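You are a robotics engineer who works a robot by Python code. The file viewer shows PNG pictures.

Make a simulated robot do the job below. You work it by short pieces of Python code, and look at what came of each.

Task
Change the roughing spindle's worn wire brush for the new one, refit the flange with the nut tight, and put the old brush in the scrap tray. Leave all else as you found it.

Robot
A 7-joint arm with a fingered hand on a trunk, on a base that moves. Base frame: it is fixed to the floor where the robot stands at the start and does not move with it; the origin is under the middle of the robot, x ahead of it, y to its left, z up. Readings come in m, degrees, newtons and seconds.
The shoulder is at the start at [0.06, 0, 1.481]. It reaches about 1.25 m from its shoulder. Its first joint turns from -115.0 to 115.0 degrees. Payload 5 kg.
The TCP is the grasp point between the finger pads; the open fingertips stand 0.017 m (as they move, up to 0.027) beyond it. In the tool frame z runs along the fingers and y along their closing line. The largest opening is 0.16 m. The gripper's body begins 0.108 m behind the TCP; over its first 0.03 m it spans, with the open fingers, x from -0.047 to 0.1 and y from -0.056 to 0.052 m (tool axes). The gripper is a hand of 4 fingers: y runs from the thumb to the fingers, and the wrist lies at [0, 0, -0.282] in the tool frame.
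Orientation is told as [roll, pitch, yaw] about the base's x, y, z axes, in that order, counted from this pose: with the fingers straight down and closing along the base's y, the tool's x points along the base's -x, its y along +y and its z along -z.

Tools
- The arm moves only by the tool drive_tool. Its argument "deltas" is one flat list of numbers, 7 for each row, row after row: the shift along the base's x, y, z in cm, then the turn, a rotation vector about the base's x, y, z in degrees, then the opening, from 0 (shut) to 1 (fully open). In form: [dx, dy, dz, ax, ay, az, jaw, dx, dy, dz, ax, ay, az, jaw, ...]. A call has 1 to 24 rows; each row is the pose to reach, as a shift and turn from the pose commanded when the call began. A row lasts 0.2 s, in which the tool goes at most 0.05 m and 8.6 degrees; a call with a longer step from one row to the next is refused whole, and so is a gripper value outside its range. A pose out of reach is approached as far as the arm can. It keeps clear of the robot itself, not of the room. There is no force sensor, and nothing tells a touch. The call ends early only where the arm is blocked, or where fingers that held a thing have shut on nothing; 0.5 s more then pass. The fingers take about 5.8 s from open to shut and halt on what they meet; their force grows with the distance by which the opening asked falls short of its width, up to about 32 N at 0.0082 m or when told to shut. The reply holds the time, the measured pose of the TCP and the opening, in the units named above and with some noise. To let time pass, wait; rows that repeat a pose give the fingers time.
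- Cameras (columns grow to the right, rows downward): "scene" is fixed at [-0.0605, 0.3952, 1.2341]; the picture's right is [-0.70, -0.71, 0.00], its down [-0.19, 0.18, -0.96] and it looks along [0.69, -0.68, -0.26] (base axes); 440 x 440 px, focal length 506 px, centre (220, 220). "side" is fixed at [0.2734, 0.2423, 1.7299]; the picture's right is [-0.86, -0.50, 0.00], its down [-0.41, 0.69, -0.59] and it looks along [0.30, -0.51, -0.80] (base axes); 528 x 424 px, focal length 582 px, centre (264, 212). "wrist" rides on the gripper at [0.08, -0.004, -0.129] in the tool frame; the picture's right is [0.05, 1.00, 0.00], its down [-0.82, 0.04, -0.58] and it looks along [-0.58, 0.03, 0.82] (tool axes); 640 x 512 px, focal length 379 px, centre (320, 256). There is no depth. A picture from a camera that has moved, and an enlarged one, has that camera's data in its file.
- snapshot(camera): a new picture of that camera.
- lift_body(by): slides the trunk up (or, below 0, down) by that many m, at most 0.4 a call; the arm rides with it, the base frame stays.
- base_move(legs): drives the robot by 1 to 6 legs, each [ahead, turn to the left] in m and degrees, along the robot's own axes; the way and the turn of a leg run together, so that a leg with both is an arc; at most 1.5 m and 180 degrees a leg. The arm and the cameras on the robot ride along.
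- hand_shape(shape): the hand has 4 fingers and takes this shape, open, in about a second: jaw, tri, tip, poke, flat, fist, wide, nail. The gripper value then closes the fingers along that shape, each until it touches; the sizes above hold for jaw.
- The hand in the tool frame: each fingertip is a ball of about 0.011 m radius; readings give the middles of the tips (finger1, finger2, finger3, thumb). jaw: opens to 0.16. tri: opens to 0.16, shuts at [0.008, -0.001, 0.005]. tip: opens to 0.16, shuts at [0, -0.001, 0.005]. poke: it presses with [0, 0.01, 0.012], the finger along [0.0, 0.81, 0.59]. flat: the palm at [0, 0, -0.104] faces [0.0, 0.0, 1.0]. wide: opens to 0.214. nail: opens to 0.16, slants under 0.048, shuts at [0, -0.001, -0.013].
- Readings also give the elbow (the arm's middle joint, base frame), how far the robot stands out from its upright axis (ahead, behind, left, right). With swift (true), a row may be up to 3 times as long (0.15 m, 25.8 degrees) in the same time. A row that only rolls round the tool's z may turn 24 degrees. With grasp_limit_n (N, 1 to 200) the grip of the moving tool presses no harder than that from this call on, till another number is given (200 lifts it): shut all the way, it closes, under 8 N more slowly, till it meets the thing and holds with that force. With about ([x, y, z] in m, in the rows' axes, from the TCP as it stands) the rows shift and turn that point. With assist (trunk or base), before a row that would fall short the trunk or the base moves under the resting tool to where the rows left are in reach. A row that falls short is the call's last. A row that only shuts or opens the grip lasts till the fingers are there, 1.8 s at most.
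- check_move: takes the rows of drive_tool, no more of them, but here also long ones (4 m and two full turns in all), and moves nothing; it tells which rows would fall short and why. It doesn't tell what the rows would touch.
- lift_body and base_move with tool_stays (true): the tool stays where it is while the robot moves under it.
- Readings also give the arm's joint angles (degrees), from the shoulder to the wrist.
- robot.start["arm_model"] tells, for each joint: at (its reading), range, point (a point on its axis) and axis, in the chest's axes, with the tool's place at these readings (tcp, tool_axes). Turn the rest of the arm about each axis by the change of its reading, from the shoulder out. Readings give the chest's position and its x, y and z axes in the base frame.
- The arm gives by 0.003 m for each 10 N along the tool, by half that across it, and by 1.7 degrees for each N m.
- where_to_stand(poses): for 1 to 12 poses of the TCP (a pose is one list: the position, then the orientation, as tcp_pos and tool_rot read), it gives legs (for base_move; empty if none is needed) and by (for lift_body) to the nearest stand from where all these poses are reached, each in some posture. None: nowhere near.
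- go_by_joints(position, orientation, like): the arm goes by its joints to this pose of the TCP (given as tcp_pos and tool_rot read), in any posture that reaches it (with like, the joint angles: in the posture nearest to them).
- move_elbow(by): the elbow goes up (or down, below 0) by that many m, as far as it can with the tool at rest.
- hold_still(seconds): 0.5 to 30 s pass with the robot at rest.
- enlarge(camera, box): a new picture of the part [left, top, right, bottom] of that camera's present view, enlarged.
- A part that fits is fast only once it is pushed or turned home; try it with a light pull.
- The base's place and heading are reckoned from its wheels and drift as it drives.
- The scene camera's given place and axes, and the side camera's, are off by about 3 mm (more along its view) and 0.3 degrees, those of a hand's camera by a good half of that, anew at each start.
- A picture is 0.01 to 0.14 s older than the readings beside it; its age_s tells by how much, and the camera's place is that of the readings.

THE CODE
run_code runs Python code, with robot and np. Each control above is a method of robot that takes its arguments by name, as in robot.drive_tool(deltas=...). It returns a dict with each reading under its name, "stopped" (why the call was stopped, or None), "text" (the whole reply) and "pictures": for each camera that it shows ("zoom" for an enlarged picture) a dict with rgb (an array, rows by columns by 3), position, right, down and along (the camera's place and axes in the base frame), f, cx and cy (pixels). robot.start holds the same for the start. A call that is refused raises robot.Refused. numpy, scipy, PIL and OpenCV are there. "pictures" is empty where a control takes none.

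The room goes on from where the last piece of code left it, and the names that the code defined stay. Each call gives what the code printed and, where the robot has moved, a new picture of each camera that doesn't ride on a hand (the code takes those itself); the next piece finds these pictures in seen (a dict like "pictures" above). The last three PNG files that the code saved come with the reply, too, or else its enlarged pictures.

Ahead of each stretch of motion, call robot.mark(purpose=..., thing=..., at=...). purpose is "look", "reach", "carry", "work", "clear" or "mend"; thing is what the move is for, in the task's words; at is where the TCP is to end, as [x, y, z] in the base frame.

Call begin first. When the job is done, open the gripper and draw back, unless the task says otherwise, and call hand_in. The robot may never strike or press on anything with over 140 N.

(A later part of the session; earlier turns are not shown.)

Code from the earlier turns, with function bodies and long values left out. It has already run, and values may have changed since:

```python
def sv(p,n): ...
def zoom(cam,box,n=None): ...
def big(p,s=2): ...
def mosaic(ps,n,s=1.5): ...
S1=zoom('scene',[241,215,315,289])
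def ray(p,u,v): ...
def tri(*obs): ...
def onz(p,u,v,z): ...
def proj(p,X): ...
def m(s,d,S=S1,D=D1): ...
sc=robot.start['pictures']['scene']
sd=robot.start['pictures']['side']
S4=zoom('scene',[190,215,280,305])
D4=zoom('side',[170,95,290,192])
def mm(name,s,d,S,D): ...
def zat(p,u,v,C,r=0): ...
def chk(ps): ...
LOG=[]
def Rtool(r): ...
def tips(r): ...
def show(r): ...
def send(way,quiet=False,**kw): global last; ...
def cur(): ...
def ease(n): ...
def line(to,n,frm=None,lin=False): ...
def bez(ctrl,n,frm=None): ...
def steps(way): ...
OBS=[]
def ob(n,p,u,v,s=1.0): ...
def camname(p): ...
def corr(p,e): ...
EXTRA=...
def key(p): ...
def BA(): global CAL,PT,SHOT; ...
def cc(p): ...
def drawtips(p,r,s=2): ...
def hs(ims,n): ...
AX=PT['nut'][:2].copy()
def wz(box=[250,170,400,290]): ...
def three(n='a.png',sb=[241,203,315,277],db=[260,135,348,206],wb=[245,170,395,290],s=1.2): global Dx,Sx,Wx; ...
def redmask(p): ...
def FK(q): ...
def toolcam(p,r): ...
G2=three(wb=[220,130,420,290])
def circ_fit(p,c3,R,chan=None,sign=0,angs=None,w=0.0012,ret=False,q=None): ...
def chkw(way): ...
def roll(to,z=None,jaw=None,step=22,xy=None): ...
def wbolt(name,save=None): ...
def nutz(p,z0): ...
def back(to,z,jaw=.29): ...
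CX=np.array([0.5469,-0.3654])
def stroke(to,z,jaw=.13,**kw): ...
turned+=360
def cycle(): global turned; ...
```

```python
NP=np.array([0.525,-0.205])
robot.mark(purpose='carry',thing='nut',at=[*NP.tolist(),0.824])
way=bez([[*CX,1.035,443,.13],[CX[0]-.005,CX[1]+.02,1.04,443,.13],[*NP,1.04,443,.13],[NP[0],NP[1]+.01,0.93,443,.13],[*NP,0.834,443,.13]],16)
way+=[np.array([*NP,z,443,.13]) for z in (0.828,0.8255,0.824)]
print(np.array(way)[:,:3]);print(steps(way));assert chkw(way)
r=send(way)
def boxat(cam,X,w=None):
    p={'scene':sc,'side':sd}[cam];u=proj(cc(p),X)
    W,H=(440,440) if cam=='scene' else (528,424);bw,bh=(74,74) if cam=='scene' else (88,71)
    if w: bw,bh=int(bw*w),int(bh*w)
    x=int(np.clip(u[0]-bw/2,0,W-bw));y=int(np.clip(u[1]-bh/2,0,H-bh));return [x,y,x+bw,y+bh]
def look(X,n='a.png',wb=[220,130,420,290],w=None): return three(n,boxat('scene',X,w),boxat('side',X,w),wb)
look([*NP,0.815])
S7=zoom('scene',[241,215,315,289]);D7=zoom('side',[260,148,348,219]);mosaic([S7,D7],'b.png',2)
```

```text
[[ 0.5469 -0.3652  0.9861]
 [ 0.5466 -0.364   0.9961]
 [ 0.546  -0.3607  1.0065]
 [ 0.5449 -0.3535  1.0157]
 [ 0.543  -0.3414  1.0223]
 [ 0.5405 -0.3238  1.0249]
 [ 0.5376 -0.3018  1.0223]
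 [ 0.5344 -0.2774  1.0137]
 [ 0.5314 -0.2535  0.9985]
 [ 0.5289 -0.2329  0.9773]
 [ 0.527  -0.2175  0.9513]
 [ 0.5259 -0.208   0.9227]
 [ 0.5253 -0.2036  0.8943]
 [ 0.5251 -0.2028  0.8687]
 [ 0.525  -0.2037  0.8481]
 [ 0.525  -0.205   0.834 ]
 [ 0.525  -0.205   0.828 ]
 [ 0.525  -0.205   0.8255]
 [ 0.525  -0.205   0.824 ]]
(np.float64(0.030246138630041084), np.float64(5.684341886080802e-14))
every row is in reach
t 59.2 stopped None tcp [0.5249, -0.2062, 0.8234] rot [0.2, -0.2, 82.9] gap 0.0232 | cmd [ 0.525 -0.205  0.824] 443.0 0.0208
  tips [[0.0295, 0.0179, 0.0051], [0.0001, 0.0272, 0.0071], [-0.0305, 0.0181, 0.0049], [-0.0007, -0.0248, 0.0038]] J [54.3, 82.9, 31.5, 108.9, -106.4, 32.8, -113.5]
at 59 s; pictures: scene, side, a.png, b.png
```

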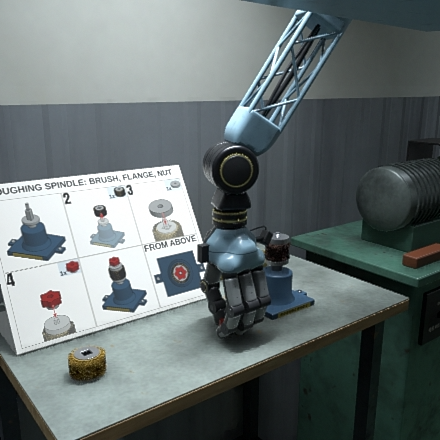

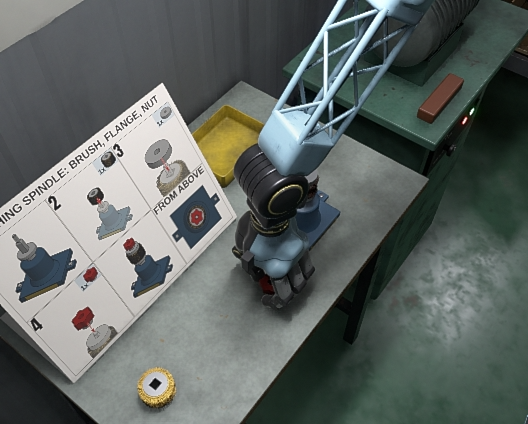

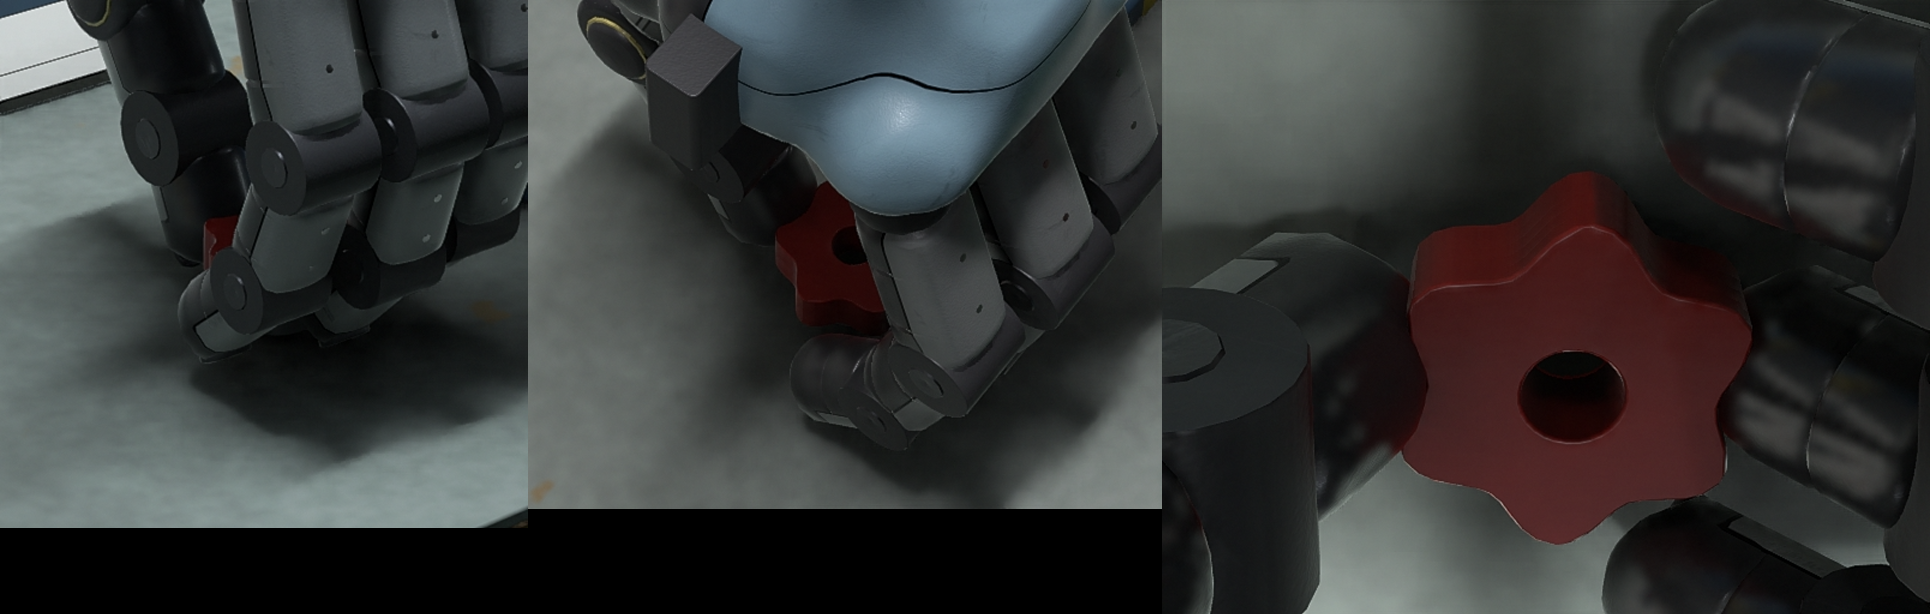

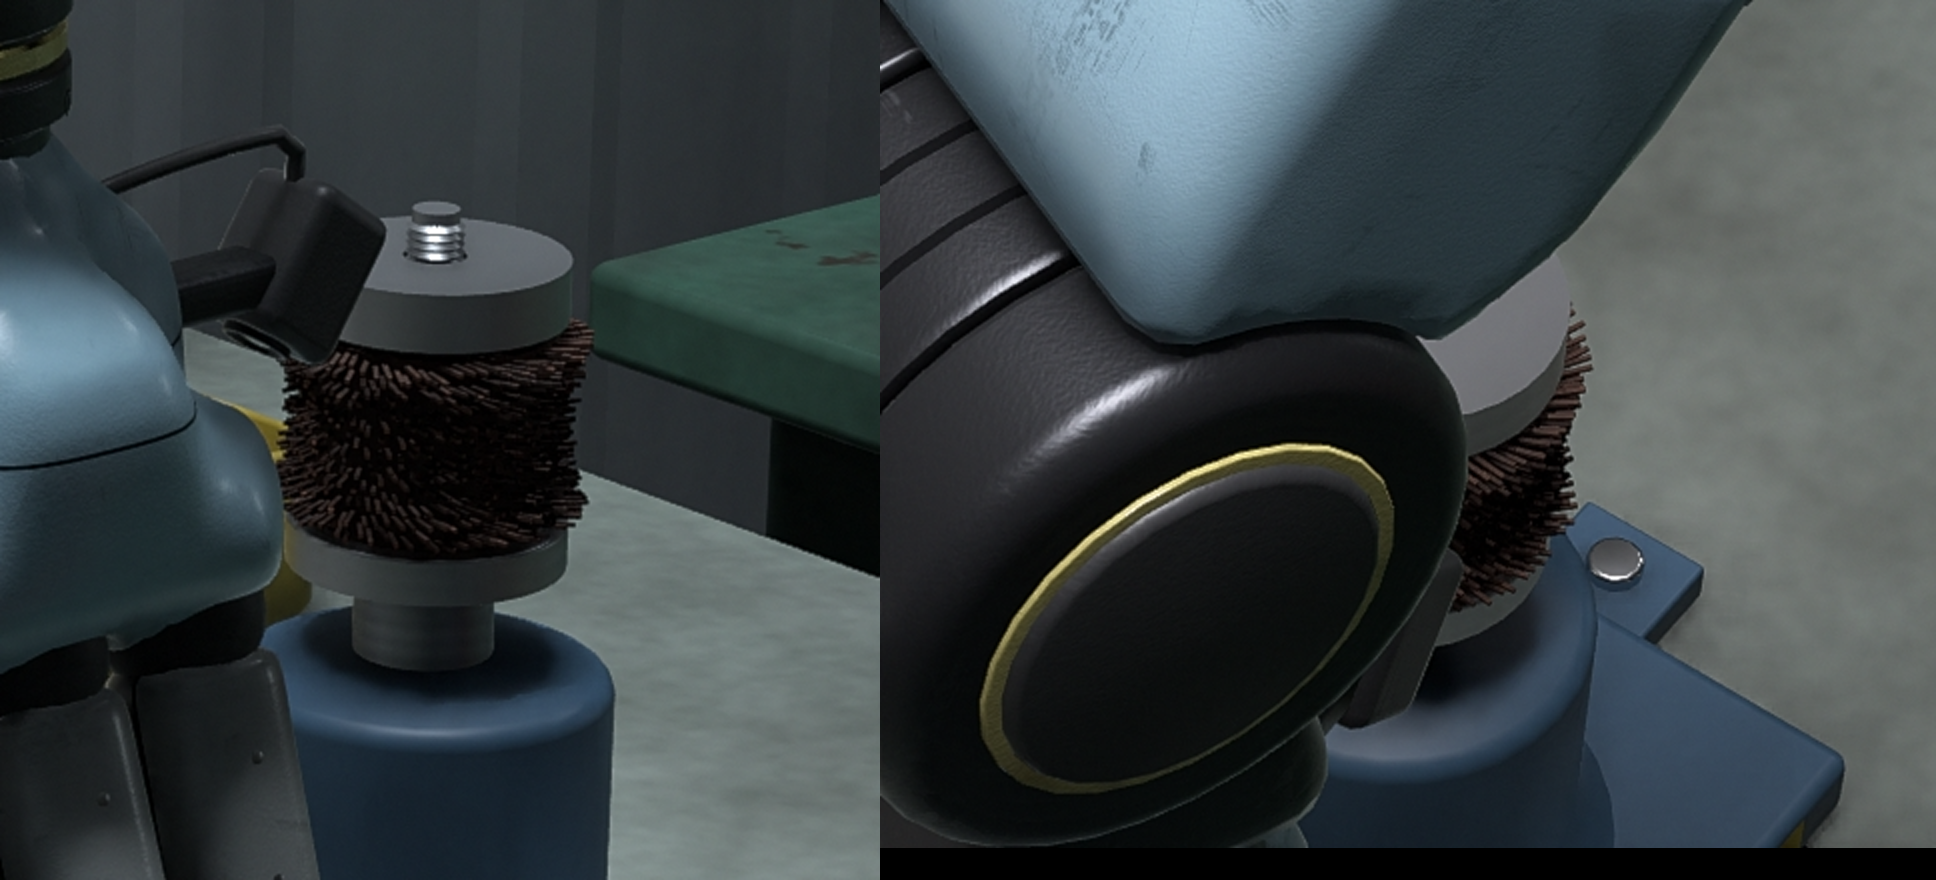

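```python
robot.mark(purpose='clear',thing='nut',at=[*NP.tolist(),0.824])
r=send([[*NP,0.824,443,.27]])
robot.mark(purpose='reach',thing='flange',at=[*CX.tolist(),0.95])
way=bez([[*NP,0.92,443,.36],[NP[0],NP[1]+.01,1.04,443,.40],[CX[0]-.005,CX[1]+.03,1.05,443,.40],[*CX,1.03,443,.39],[*CX,0.966,443,.38]],15)
way+=[np.array([*CX,z,443,.38]) for z in (0.955,0.9505)]
print(np.array(way)[:,:3]);print(steps(way));assert chkw(way)
r=send(way)
F0=look([*AX,0.945])
S8=zoom('scene',boxat('scene',[*NP,0.81]));D8=zoom('side',boxat('side',[*NP,0.81]));mosaic([S8,D8],'b.png',2)
```

```text
t 60.7 stopped None tcp [0.5251, -0.2063, 0.8232] rot [0.2, -0.2, 82.9] gap 0.0428 | cmd [ 0.525 -0.205  0.824] 443.0 0.0432
  tips [[0.0293, 0.0313, 0.0057], [-0.0005, 0.033, 0.0057], [-0.0294, 0.0314, 0.0062], [-0.0004, -0.0342, 0.0031]] J [54.3, 82.9, 31.5, 108.9, -106.4, 32.8, -113.5]
[[ 0.525  -0.2049  0.8394]
 [ 0.5251 -0.2051  0.8624]
 [ 0.5254 -0.2066  0.8915]
 [ 0.5261 -0.2114  0.9238]
 [ 0.5276 -0.2216  0.9558]
 [ 0.5298 -0.2381  0.9841]
 [ 0.5327 -0.2602  1.0059]
 [ 0.5361 -0.2856  1.0195]
 [ 0.5394 -0.3106  1.0246]
 [ 0.5423 -0.3322  1.0222]
 [ 0.5444 -0.3482  1.0139]
 [ 0.5458 -0.3582  1.0019]
 [ 0.5466 -0.3632  0.9884]
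 [ 0.5468 -0.3651  0.9757]
 [ 0.5469 -0.3654  0.966 ]
 [ 0.5469 -0.3654  0.955 ]
 [ 0.5469 -0.3654  0.9505]]
(np.float64(0.03367288037527022), np.float64(2.8421709430404007e-13))
every row is in reach
t 64.6 stopped None tcp [0.546, -0.3661, 0.9489] rot [0.1, -0.1, 83.0] gap 0.0621 | cmd [ 0.5469 -0.3654  0.9505] 443.0 0.0608
  tips [[0.0305, 0.0417, 0.0061], [0.0001, 0.0405, 0.0061], [-0.0296, 0.0407, 0.006], [-0.0005, -0.0434, 0.0032]] J [67.1, 72.0, 37.8, 104.5, -79.0, 36.4, -150.1]
at 65 s; pictures: scene, side, a.png, b.png
```

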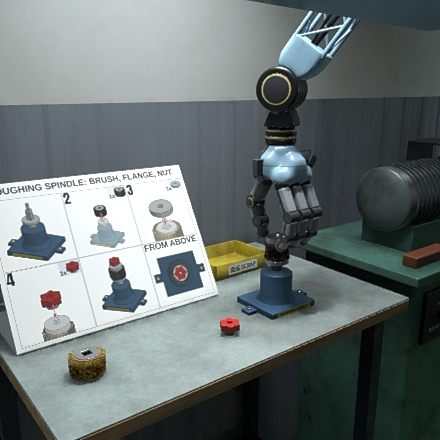

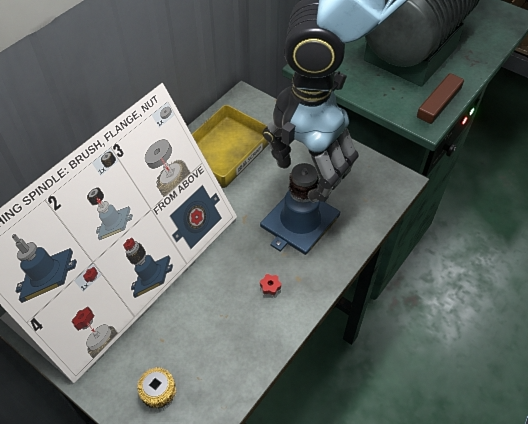

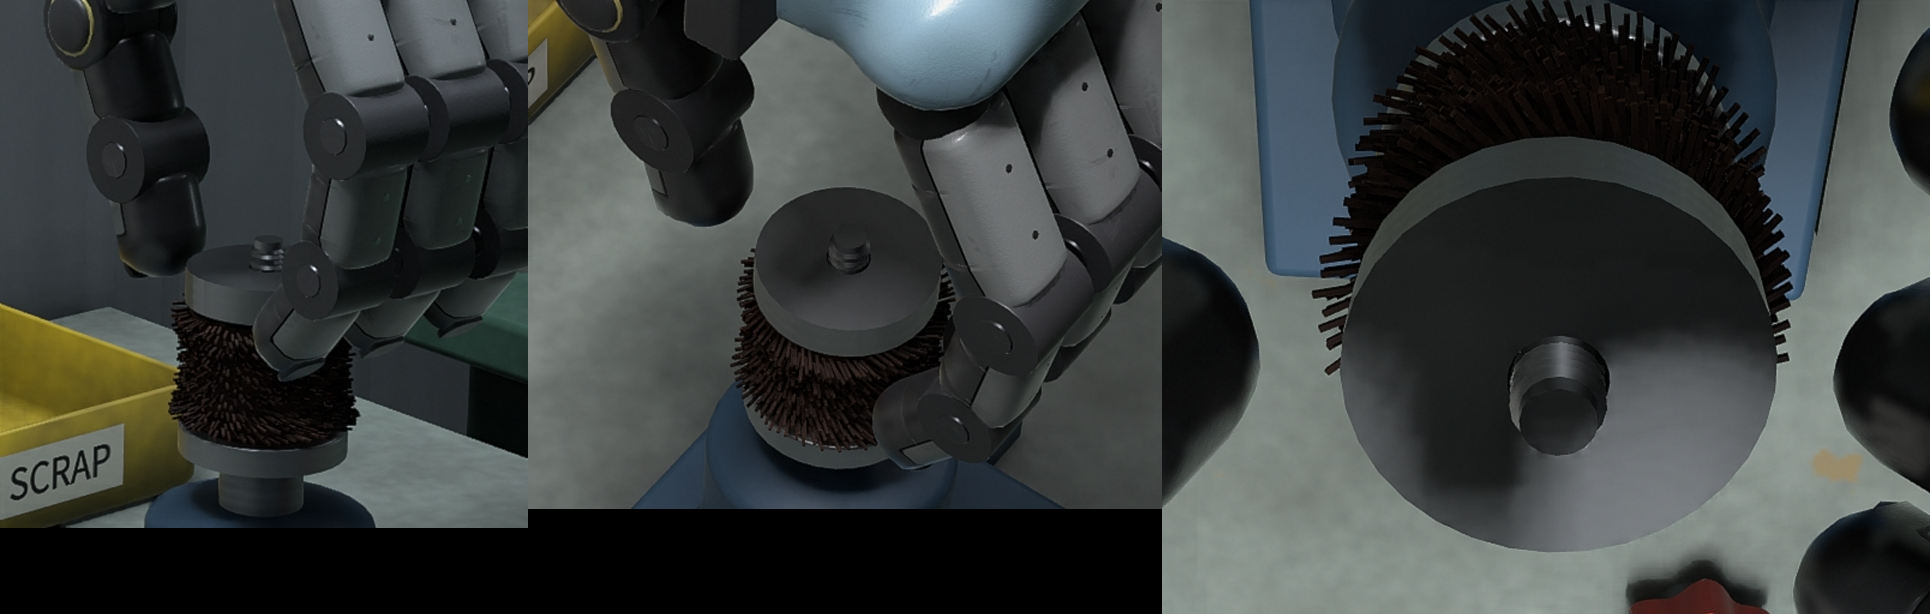

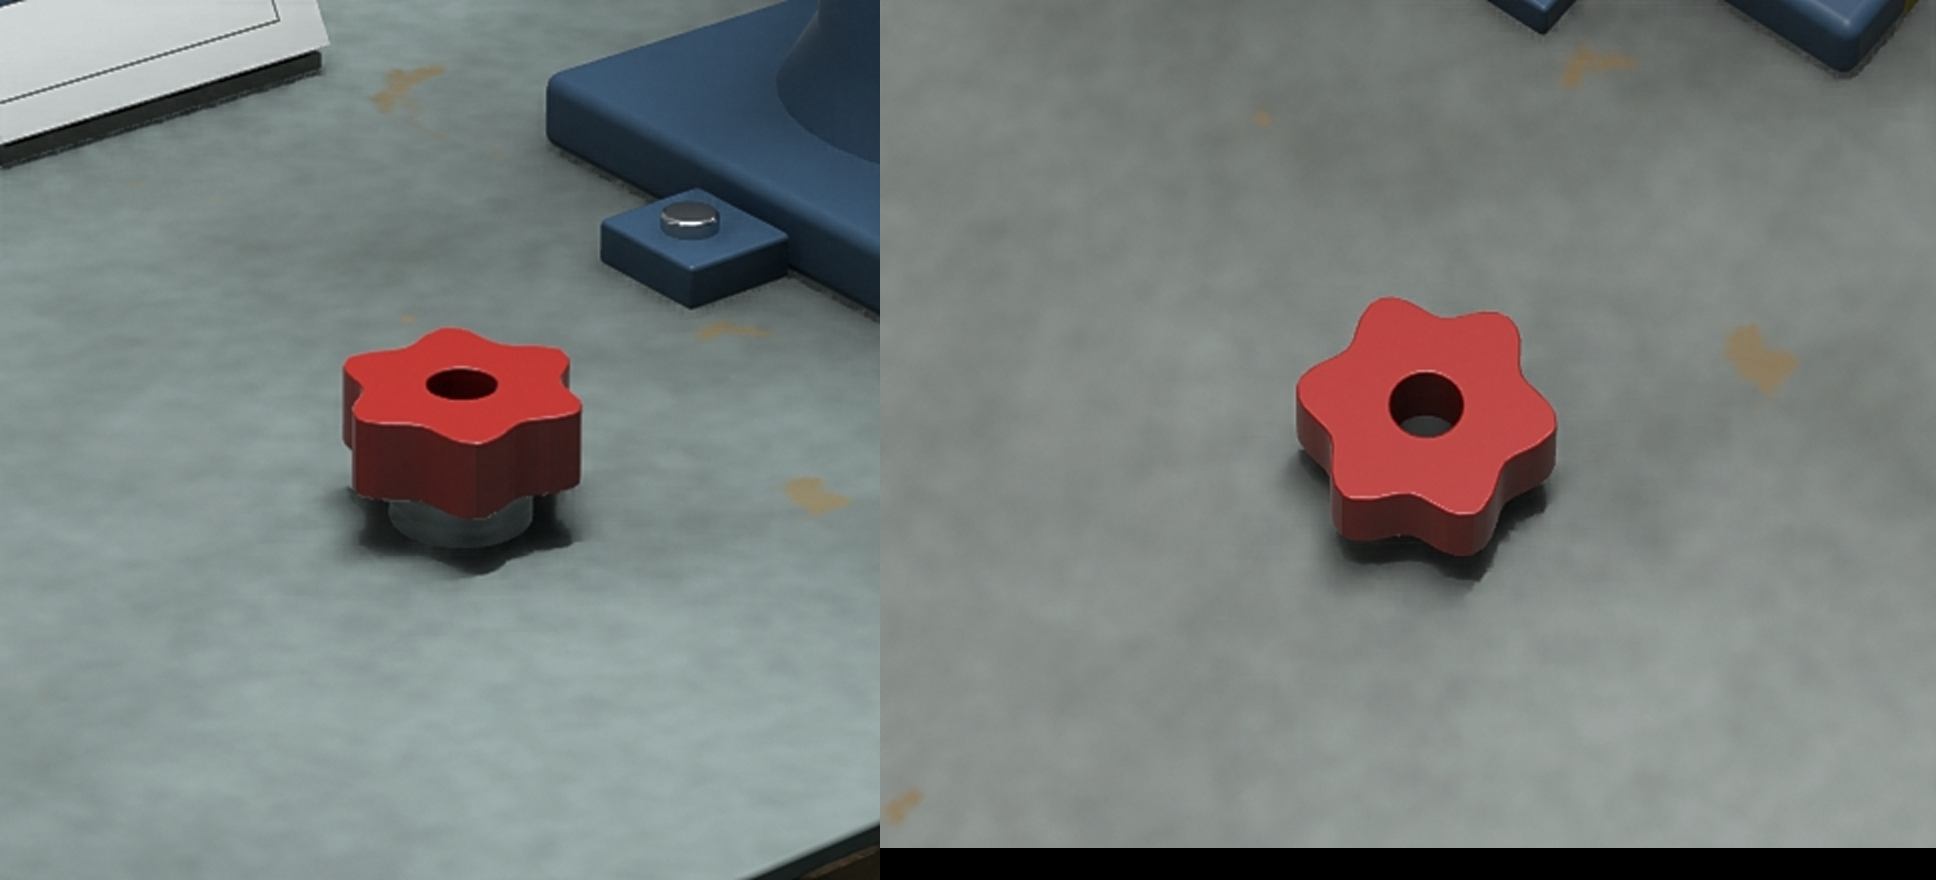

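```python
ob('nut2',S8,462/2,384/2);ob('nut2',D8,(1426.5-880)/2,404/2)
Wn=zoom('wrist',[300,260,420,356]);X=tri((cc(S8),231,192),(cc(D8),273.2,202))[0];print(X)
u,c,R=circ_fit(Wn,X,0.0055,0,1,w=0.004);print(u,c,R);ob('nut2',Wn,*u)
ob('stud',S7,436.5/2,209/2);ob('stud',F0[1],(850-528)/1.2,240/1.2);ob('stud',F0[2],(1559-1162)/1.2,421/1.2)
import inspect
BA()
robot.mark(purpose='reach',thing='flange',at=[*CX.tolist(),0.95])
r=send([[*CX,0.9505,443,.12]],grasp_limit_n=15)
F1=look([*AX,0.945])
```

```text
[ 0.5221 -0.2047  0.8221]
[320.6448 245.852 ] [ 0.5209 -0.206   0.8221] 0.00551172795543768
cost 11461.716511595794 n 56
{'scene': array([17.0765, -7.434 , 62.593 , -0.1833, -0.3843,  0.184 ]), 'side': array([20.5592, 12.4887, 77.8794, -0.9795, -0.2445, -0.5188]), 'wrist': array([38.6475, 25.9301, 23.4673,  1.3026,  2.3191,  1.3068])}
[array([ 1.2161, -1.086 , -0.4453,  0.4135,  0.5262, -0.1943]), array([  1.2251, -13.7894,  -8.2402,   2.8294,  -0.0599,   0.5352]), array([-7.0444,  8.1177,  0.0904, -1.3704, -1.183 ,  0.2404]), array([-6.6717, 11.2158,  0.9156, -1.109 , -0.642 , -0.0319]), array([-4.835 ,  7.0241, 10.2684, -2.0194, -1.1844, -1.2789]), array([19.4532, -9.2392, -1.6503,  1.7066,  3.3457,  1.1817])]
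bolt1 [ 0.5204 -0.262   0.8405] [0.6 0.7 2.1]
bolt2 [ 0.5065 -0.3849  0.8408] [0.5 0.5 2.1]
label a [ 0.6577 -0.3485  0.8572] [0.8 0.6 2.2]
label b [ 0.6501 -0.4269  0.8571] [0.9 0.9 2.2]
label c [ 0.6503 -0.4272  0.8373] [1.  1.1 2.4]
label d [ 0.6573 -0.3484  0.8381] [0.8 0.6 2.3]
lugbottom [ 0.5106 -0.2513  0.8319] [0.7 0.9 2.2]
nut [ 0.5136 -0.3254  0.978 ] [0.5 0.6 1.9]
nut2 [ 0.4905 -0.1852  0.8493] [0.6 0.9 2.1]
sq0 [0.5493 0.048  0.8675] [0.9 1.6 2.1]
sq1 [0.5483 0.0344 0.8673] [0.9 1.6 2.1]
sq2 [0.5349 0.0357 0.8675] [0.9 1.6 2.1]
sq3 [0.5357 0.0491 0.8678] [0.9 1.6 2.1]
stud [ 0.5142 -0.3278  0.9637] [0.6 0.6 1.9]
tc [ 0.357  -0.5306  0.8257] [1.  1.1 2.2]
big res [('nut', 'side', array([0.1, 3.6])), ('bolt1', 'scene', array([ 1.8, -2.2])), ('bolt1', 'side', array([ 0.3, -2.2])), ('bolt2', 'scene', array([-5.6, -4.8])), ('bolt2', 'side', array([-6.2,  0.8])), ('nut', 'wrist', array([ 2.6, -3.2])), ('bolt2', 'wrist', array([-9.5, 14.7])), ('tc', 'wrist', array([ 2.3, -2.3])), ('bolt2', 'wrist', array([ 5.6, -5. ])), ('nut', 'wrist', array([-3. ,  5.2])), ('bolt2', 'wrist', array([ 23.5, -12.4])), ('bolt2', 'wrist', array([ 0.7, -9.5])), ('nut2', 'scene', array([4.9, 4.2])), ('nut2', 'wrist', array([-2.6,  3. ])), ('stud', 'scene', array([1.9, 4.1])), ('stud', 'side', array([ 2.1, -2.3]))]
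t 65.9 stopped None tcp [0.5474, -0.3653, 0.9498] rot [-0.1, 0.0, 82.9] gap 0.0384 | cmd [ 0.5469 -0.3654  0.9505] 443.0 0.0192
  tips [[0.0301, 0.0262, 0.0062], [0.0005, 0.033, 0.0066], [-0.0296, 0.0244, 0.005], [0.0001, -0.0329, 0.0036]] J [67.1, 71.8, 37.8, 104.6, -79.0, 36.4, -150.1]
at 66 s; pictures: scene, side, a.png
```

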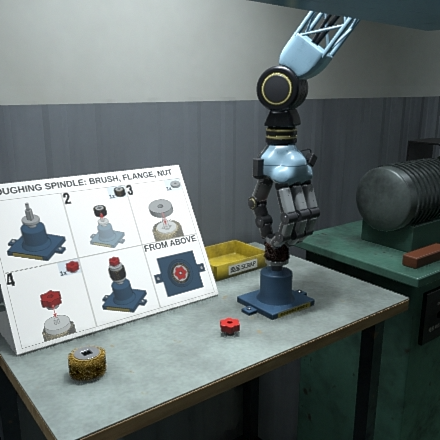

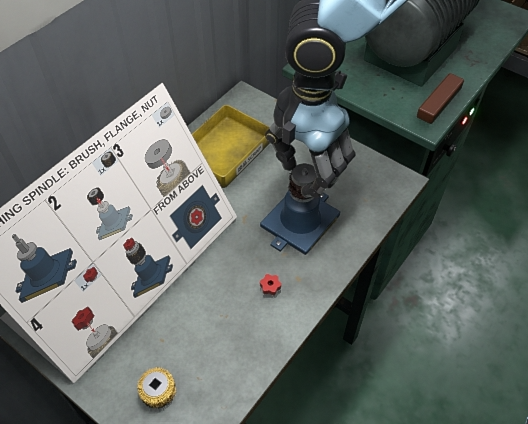

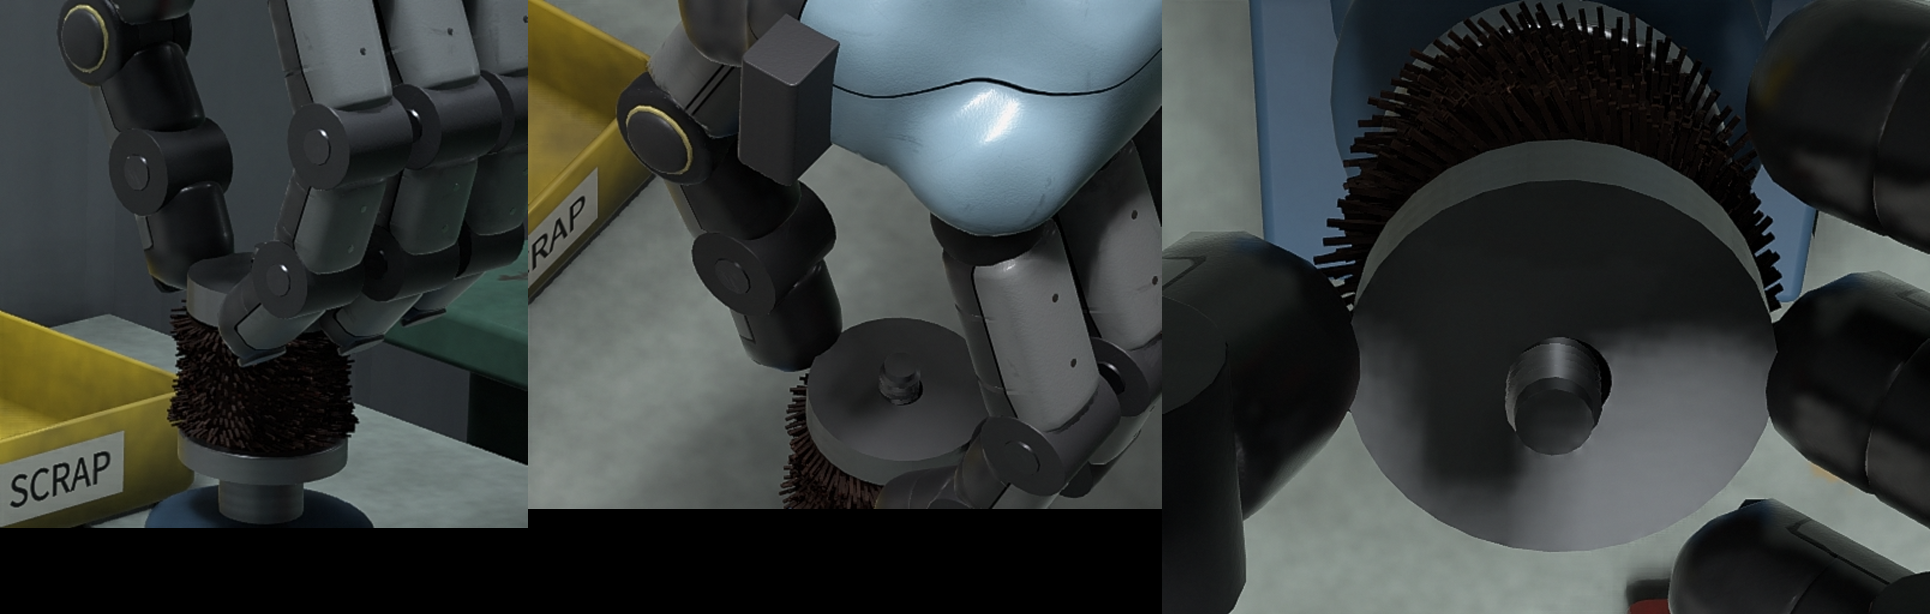

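```python
bad=[i for i,o in enumerate(OBS) if o[1] is G2[2]][0];o=OBS.pop(bad)
BA()
print(o[2:4],proj(cc(G2[2]),PT['bolt1']),proj(cc(G2[2]),PT['bolt2']))
F1=look([*AX,0.945])
```

```text
cost 23.25229344312984 n 54
{'scene': array([ 0.7062, -1.5948, -4.3912,  0.4355,  0.0726,  0.0084]), 'side': array([-2.2027, -0.9214, -0.4197, -0.1359,  0.0445,  0.1154]), 'wrist': array([-1.4247, -1.0966,  0.4228, -0.0804, -0.0385,  0.0373])}
[array([-0.0603,  0.2125, -0.0097, -0.0915, -0.0146,  0.0195]), array([ 0.0893, -0.34  , -0.1529,  0.0759,  0.0099,  0.0223]), array([-0.2384,  0.2355,  0.0605,  0.0006, -0.0534,  0.0023]), array([-0.0534,  0.5838,  0.0379, -0.0615, -0.0056, -0.0006]), array([ 0.1396, -0.7866,  0.0811,  0.0487,  0.0503, -0.0306])]
bolt1 [ 0.5576 -0.2953  0.8091] [0.8 0.9 2.2]
bolt2 [ 0.5392 -0.4385  0.8091] [0.8 0.8 2.2]
label a [ 0.7132 -0.396   0.8308] [1.1 0.9 2.3]
label b [ 0.7035 -0.4854  0.8308] [1.2 1.2 2.3]
label c [ 0.7034 -0.4853  0.8091] [1.4 1.5 2.5]
label d [ 0.7132 -0.3961  0.8089] [1.1 0.9 2.4]
lugbottom [ 0.5468 -0.284   0.7996] [0.9 1.  2.3]
nut [ 0.5483 -0.3669  0.9668] [0.8 0.8 1.9]
nut2 [ 0.524  -0.2063  0.8209] [0.8 1.  2.2]
sq0 [0.5952 0.0553 0.835 ] [1.1 1.7 2.2]
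sq1 [0.5938 0.0399 0.8349] [1.1 1.6 2.2]
sq2 [0.5786 0.0414 0.835 ] [1.1 1.6 2.2]
sq3 [0.5797 0.0567 0.8351] [1.1 1.7 2.2]
stud [ 0.5478 -0.3662  0.9529] [0.8 0.8 1.9]
tc [ 0.368  -0.5961  0.7975] [1.2 1.4 2.3]
big res []
(68.33333333333334, 105.0) [ 77.6145 104.8323] [ 639.0473 -184.129 ]
at 66 s; pictures: a.png
```

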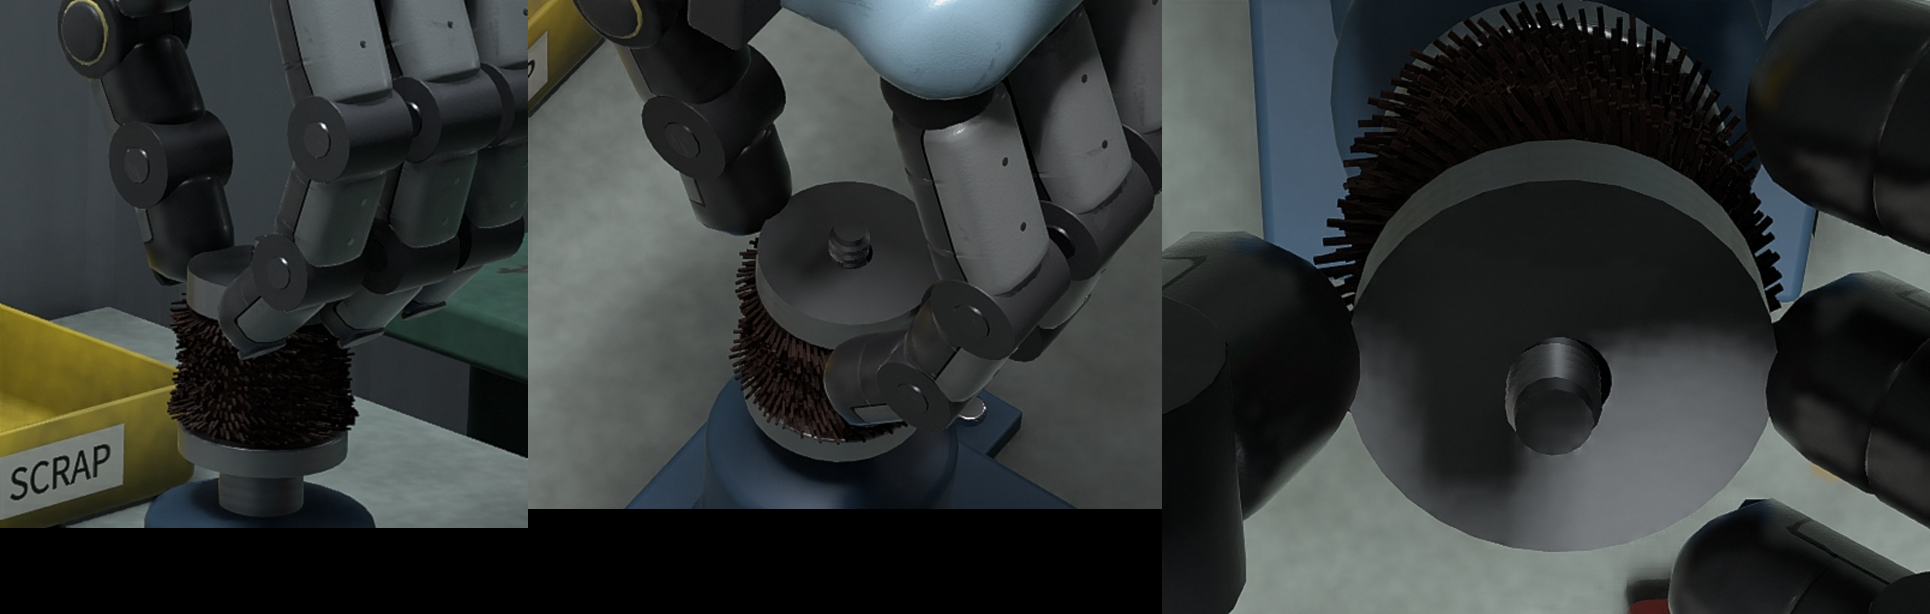

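```python
ob('bolt1',*o[1:])
EXTRA.append(lambda P:list((P['stud']-P['nut'])[:2]/.0002))
import io,contextlib
def BAq():
    with contextlib.redirect_stdout(io.StringIO()) as s: BA()
    t=s.getvalue().split('\n');print(t[0],t[1],t[-2],sep='\n');print({k:PT[k] for k in('nut','stud','nut2')})
BAq();AX=PT['nut'][:2].copy()
robot.mark(purpose='carry',thing='flange',at=[0.525,-0.205,0.836])
r=send([[*CX,z,443,.12] for z in (0.951,0.953,0.957,0.963,0.970,0.977,0.982)])
F2=look([*AX,0.955])
```

```text
cost 29.64066906953396 n 58
{'scene': array([ 0.6756, -1.5038, -4.3301,  0.4222,  0.0494,  0.0145]), 'side': array([-2.209 , -0.8171, -0.1816, -0.1672,  0.0296,  0.09  ]), 'wrist': array([-1.2106, -0.5931,  1.0291, -0.07  ,  0.0255,  0.0591])}
big res []
{'nut': array([ 0.548 , -0.3658,  0.9667]), 'stud': array([ 0.5479, -0.3657,  0.9525]), 'nut2': array([ 0.524 , -0.2058,  0.8206])}
t 67.7 stopped None tcp [0.5464, -0.366, 0.9803] rot [-0.1, -0.1, 82.9] gap 0.0322 | cmd [ 0.5469 -0.3654  0.982 ] 443.0 0.0192
  tips [[0.0298, 0.019, 0.0037], [-0.0003, 0.0343, 0.0081], [-0.0296, 0.0164, 0.0041], [-0.0002, -0.0297, 0.0038]] J [68.4, 69.3, 39.8, 106.3, -77.1, 37.9, -151.2]
at 68 s; pictures: scene, side, a.png
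```

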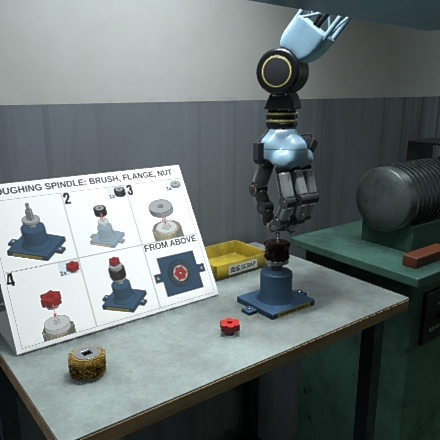

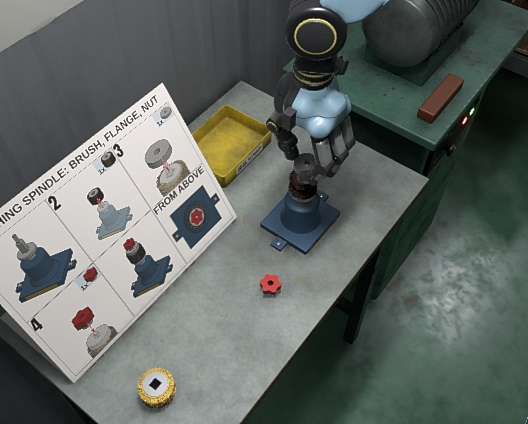

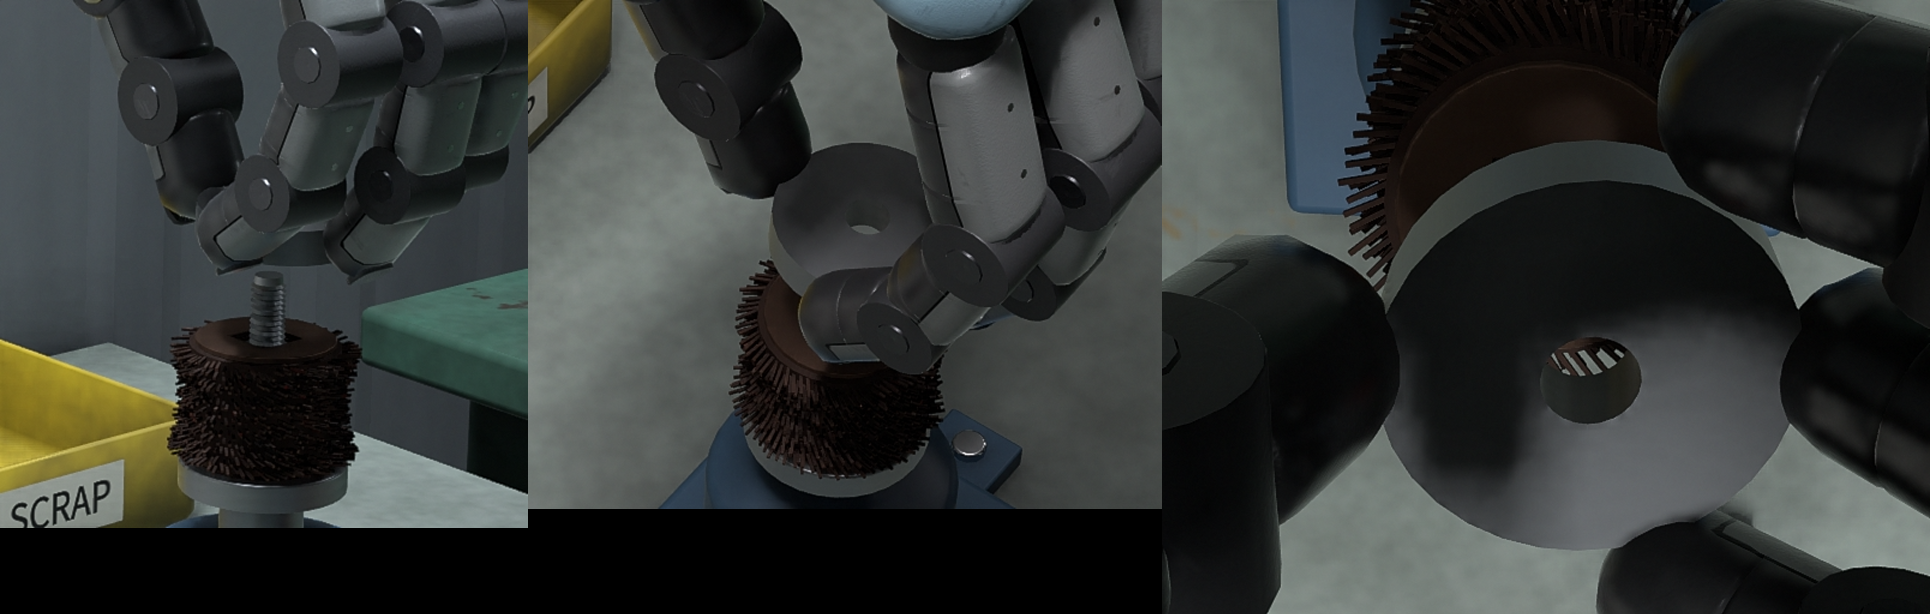

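```python
print(onz(cc(F2[1]),(868-528)/1.2,216/1.2,0.976), onz(cc(F2[2]),(1591-1162)/1.2,380/1.2,0.976), tri((cc(F2[1]),(868-528)/1.2,216/1.2),(cc(F2[2]),(1591-1162)/1.2,380/1.2)))
q=cc(S1);k=((np.array([*AX,0.94])-q['position'])@q['along'])/q['f']/2
print('flange d',276*k,'brush',315*k)
for n,u,v,r_ in [('nut top',439,130,0),('nut bot front',467,235,.0192),('neck bot',435,271,.011),('flange top',435,295,.023),('flange bot',433,354,.023),('collar top',425,560,.0237),('collar bot',425,605,.0237)]:
    print(n,round(zat(q,u/2,v/2,AX,r_),4))
print('stud top',zat(q,436.5/2,209/2,AX))
print('nut on table: top',zat(cc(S8),231,192,PT['nut2'][:2]),'bottom',zat(cc(S8),231,548/2,PT['nut2'][:2],0.011))
print({k:PT[k] for k in PT if k[0]!='h'})
off=np.array([np.array(l['tcp_pos'])-c['p'] for c,l in LOG]);print((off*1e3).round(1))
```

```text
[ 0.5435 -0.3636  0.976 ] [ 0.5448 -0.3667  0.976 ] (array([ 0.5446, -0.3654,  0.9737]), [0.00025347185948996944, 0.0002534718594899489])
flange d 0.04657852759525548 brush 0.05316027605980245
nut top 0.9667
nut bot front 0.9542
neck bot 0.9453
flange top 0.9448
flange bot 0.9346
collar top 0.8988
collar bot 0.8908
stud top 0.9528688630587482
nut on table: top 0.820604807242401 bottom 0.7987462845881037
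{'bolt1': array([ 0.5574, -0.2943,  0.8092]), 'bolt2': array([ 0.539 , -0.4374,  0.8092]), 'label a': array([ 0.7129, -0.395 ,  0.8308]), 'label b': array([ 0.7033, -0.4843,  0.8308]), 'label c': array([ 0.7032, -0.4842,  0.809 ]), 'label d': array([ 0.7129, -0.3951,  0.8089]), 'lugbottom': array([ 0.5466, -0.2832,  0.7996]), 'nut': array([ 0.548 , -0.3658,  0.9667]), 'nut2': array([ 0.524 , -0.2058,  0.8206]), 'sq0': array([0.5948, 0.056 , 0.8351]), 'sq1': array([0.5934, 0.0406, 0.835 ]), 'sq2': array([0.5782, 0.0421, 0.8351]), 'sq3': array([0.5794, 0.0573, 0.8352]), 'stud': array([ 0.5479, -0.3657,  0.9525]), 'tc': array([ 0.3681, -0.5952,  0.7973])}
[[ 0.6 -0.4 -2. ]
 [-1.4  0.9 -1.2]
 [ 4.5 -0.3 -1.1]
 [ 1.2  0.5 -0.6]
 [ 0.8 -1.4 -1.3]
 [ 2.2  0.5  0. ]
 [ 0.8 -0.5 -0.7]
 [ 0.5 -0.5 -2.1]
 [ 0.4 -1.4 -3.3]
 [ 2.   0.  -1.7]
 [ 0.9  0.  -1.4]
 [ 1.6 -1.1 -2. ]
 [ 0.6  1.  -1.5]
 [-0.4  1.4  0. ]
 [-0.1 -1.2 -0.6]
 [ 0.1 -1.3 -0.8]
 [-0.9 -0.7 -1.6]
 [ 0.5  0.1 -0.7]
 [-0.5 -0.6 -1.7]]
at 68 s; pictures: none, as the robot has not moved
```

```python
FP=np.array([0.5266,-0.2056])
robot.mark(purpose='carry',thing='flange',at=[*FP.tolist(),0.837])
way=bez([[CX[0],CX[1]+.005,1.015,443,.12],[FP[0],FP[1]-.02,1.04,443,.12],[FP[0],FP[1]+.012,0.95,443,.12],[*FP,0.848,443,.12]],15)
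way+=[np.array([*FP,z,443,.12]) for z in (0.842,0.839,0.8375)]
print(np.array(way)[:,:3]);print(steps(way));assert chkw(way)
r=send(way)
F3=look([*FP,0.825])
```

```text
[[ 0.5468 -0.364   0.9861]
 [ 0.5462 -0.3595  0.9918]
 [ 0.545  -0.3502  0.9982]
 [ 0.543  -0.3355  1.0039]
 [ 0.5404 -0.316   1.0072]
 [ 0.5374 -0.2934  1.0066]
 [ 0.5343 -0.27    1.0007]
 [ 0.5317 -0.2483  0.9891]
 [ 0.5295 -0.2302  0.9719]
 [ 0.5281 -0.2169  0.9503]
 [ 0.5272 -0.2086  0.9262]
 [ 0.5268 -0.2045  0.9018]
 [ 0.5266 -0.2036  0.8793]
 [ 0.5266 -0.2044  0.8608]
 [ 0.5266 -0.2056  0.848 ]
 [ 0.5266 -0.2056  0.842 ]
 [ 0.5266 -0.2056  0.839 ]
 [ 0.5266 -0.2056  0.8375]]
(np.float64(0.025535911773019282), np.float64(1.7053025658242404e-13))
every row is in reach
t 71.6 stopped None tcp [0.5272, -0.2053, 0.837] rot [0.0, -0.1, 82.9] gap 0.0321 | cmd [ 0.5266 -0.2056  0.8375] 443.0 0.0192
  tips [[0.0298, 0.019, 0.0037], [-0.0003, 0.0343, 0.0081], [-0.0296, 0.0164, 0.0041], [-0.0002, -0.0297, 0.0038]] J [53.7, 81.1, 31.4, 109.9, -105.2, 32.2, -113.4]
at 72 s; pictures: scene, side, a.png
```

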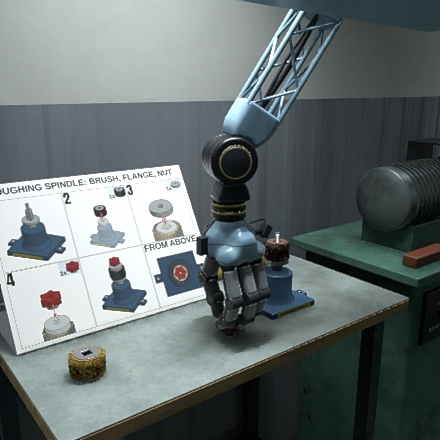

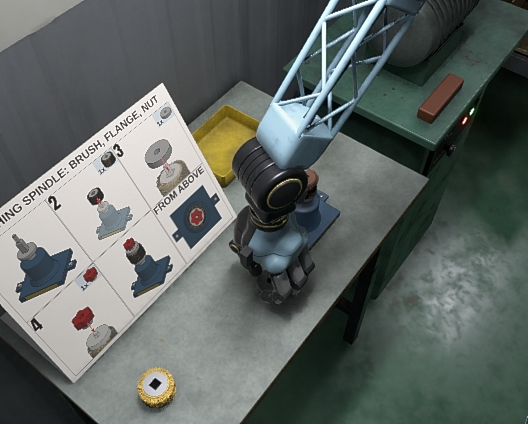

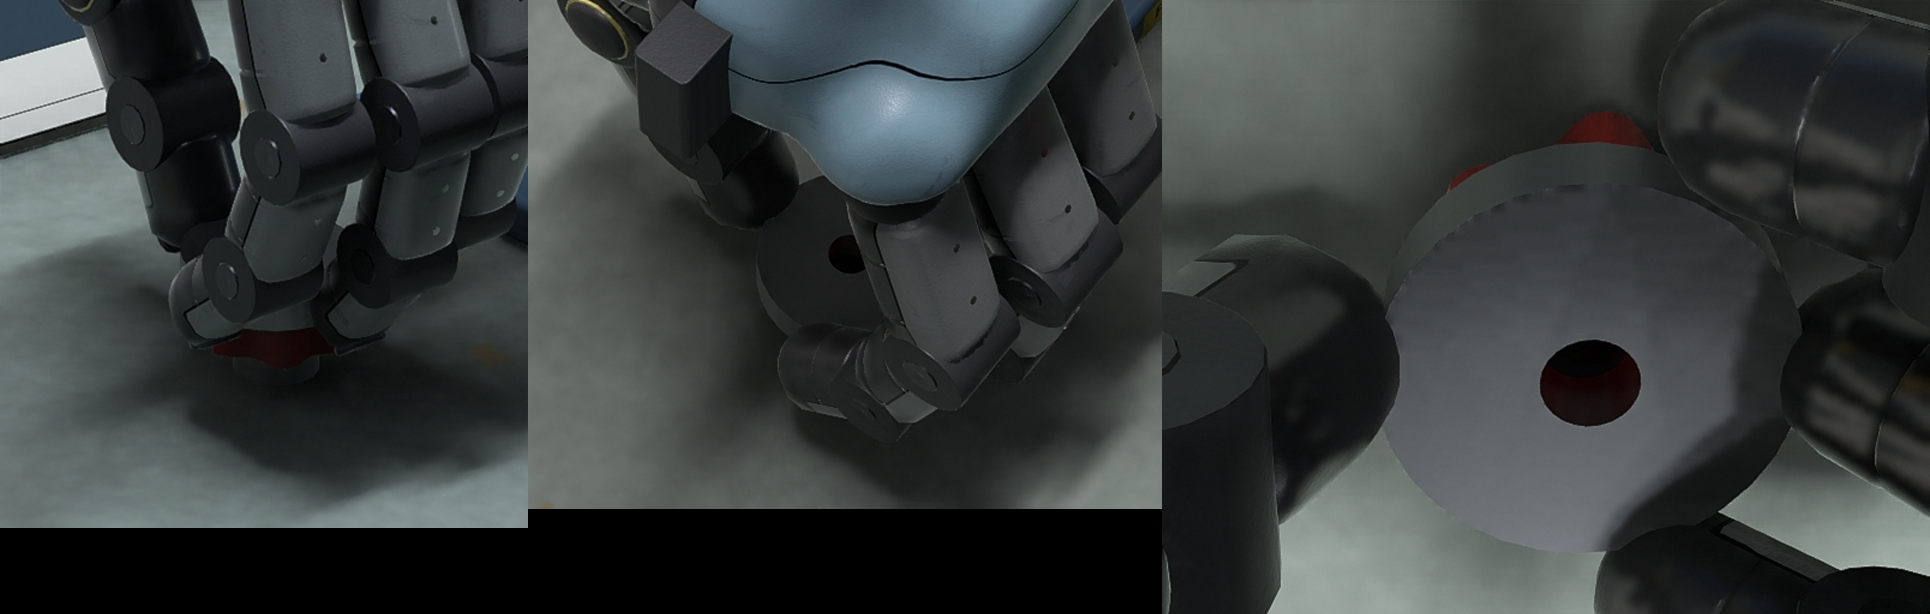

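```python
tn=tri((cc(S4),125,251),(cc(D4),233,357))[0];tf=tri((cc(S4),220,124.5),(cc(D4),248,44.5))[0];print(tn,tf,(tn+tf)/2,onz(cc(D4),(1765-880)/2,295/2,tn[2]))
print('card',tri((cc(sc),218,294),(cc(sd),236,220))[0],tri((cc(sc),178,165),(cc(sd),163,83))[0],tri((cc(sc),17,354),(cc(sd),73,381))[0])
robot.mark(purpose='clear',thing='flange',at=[*FP.tolist(),0.8375])
r=send([[*FP,0.8375,443,.37]])
robot.mark(purpose='reach',thing='old brush',at=[*CX.tolist(),0.9265])
CX=np.array([0.5475,-0.3654])
way=bez([[*FP,0.92,443,.43],[FP[0],FP[1]+.01,1.035,435,.45],[CX[0]-.005,CX[1]+.03,1.045,405,.45],[*CX,1.025,395,.45],[*CX,0.952,395,.45]],15)
way+=[np.array([*CX,z,395,.45]) for z in (0.941,0.932,0.9275)]
print(steps(way));assert chkw(way)
r=send(way)
B0=look([*AX,0.93])
S8=zoom('scene',boxat('scene',[*NP,0.81]));D8=zoom('side',boxat('side',[*NP,0.81]));mosaic([S8,D8],'b.png',2)
```

```text
[ 0.7209 -0.3591  0.8377] [ 0.8242 -0.5325  0.8395] [ 0.7726 -0.4458  0.8386] [ 0.7046 -0.5216  0.8377]
card [ 0.6544 -0.3007  0.8074] [ 0.8072 -0.3277  1.0649] [0.7166 0.106  0.8028]
t 73.2 stopped None tcp [0.528, -0.2061, 0.8373] rot [-0.1, -0.1, 82.9] gap 0.0594 | cmd [ 0.5266 -0.2056  0.8375] 443.0 0.0592
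  tips [[0.0294, 0.0395, 0.0056], [-0.0004, 0.0421, 0.0059], [-0.03, 0.0384, 0.0062], [-0.0002, -0.042, 0.0033]] J [53.8, 81.2, 31.4, 109.9, -105.5, 32.2, -113.2]
(np.float64(0.03124960758377048), np.float64(6.922940507505757))
every row is in reach
t 77.3 stopped None tcp [0.5474, -0.3654, 0.9265] rot [0.1, 0.0, 35.3] gap 0.0705 | cmd [ 0.5475 -0.3654  0.9275] 395.0 0.072
  tips [[0.0304, 0.0455, 0.006], [0.0005, 0.0454, 0.0058], [-0.0299, 0.0457, 0.0053], [-0.0006, -0.0477, 0.0041]] J [64.3, 72.6, 34.2, 103.2, -78.3, 33.2, -102.1]
at 77 s; pictures: scene, side, a.png, b.png
```

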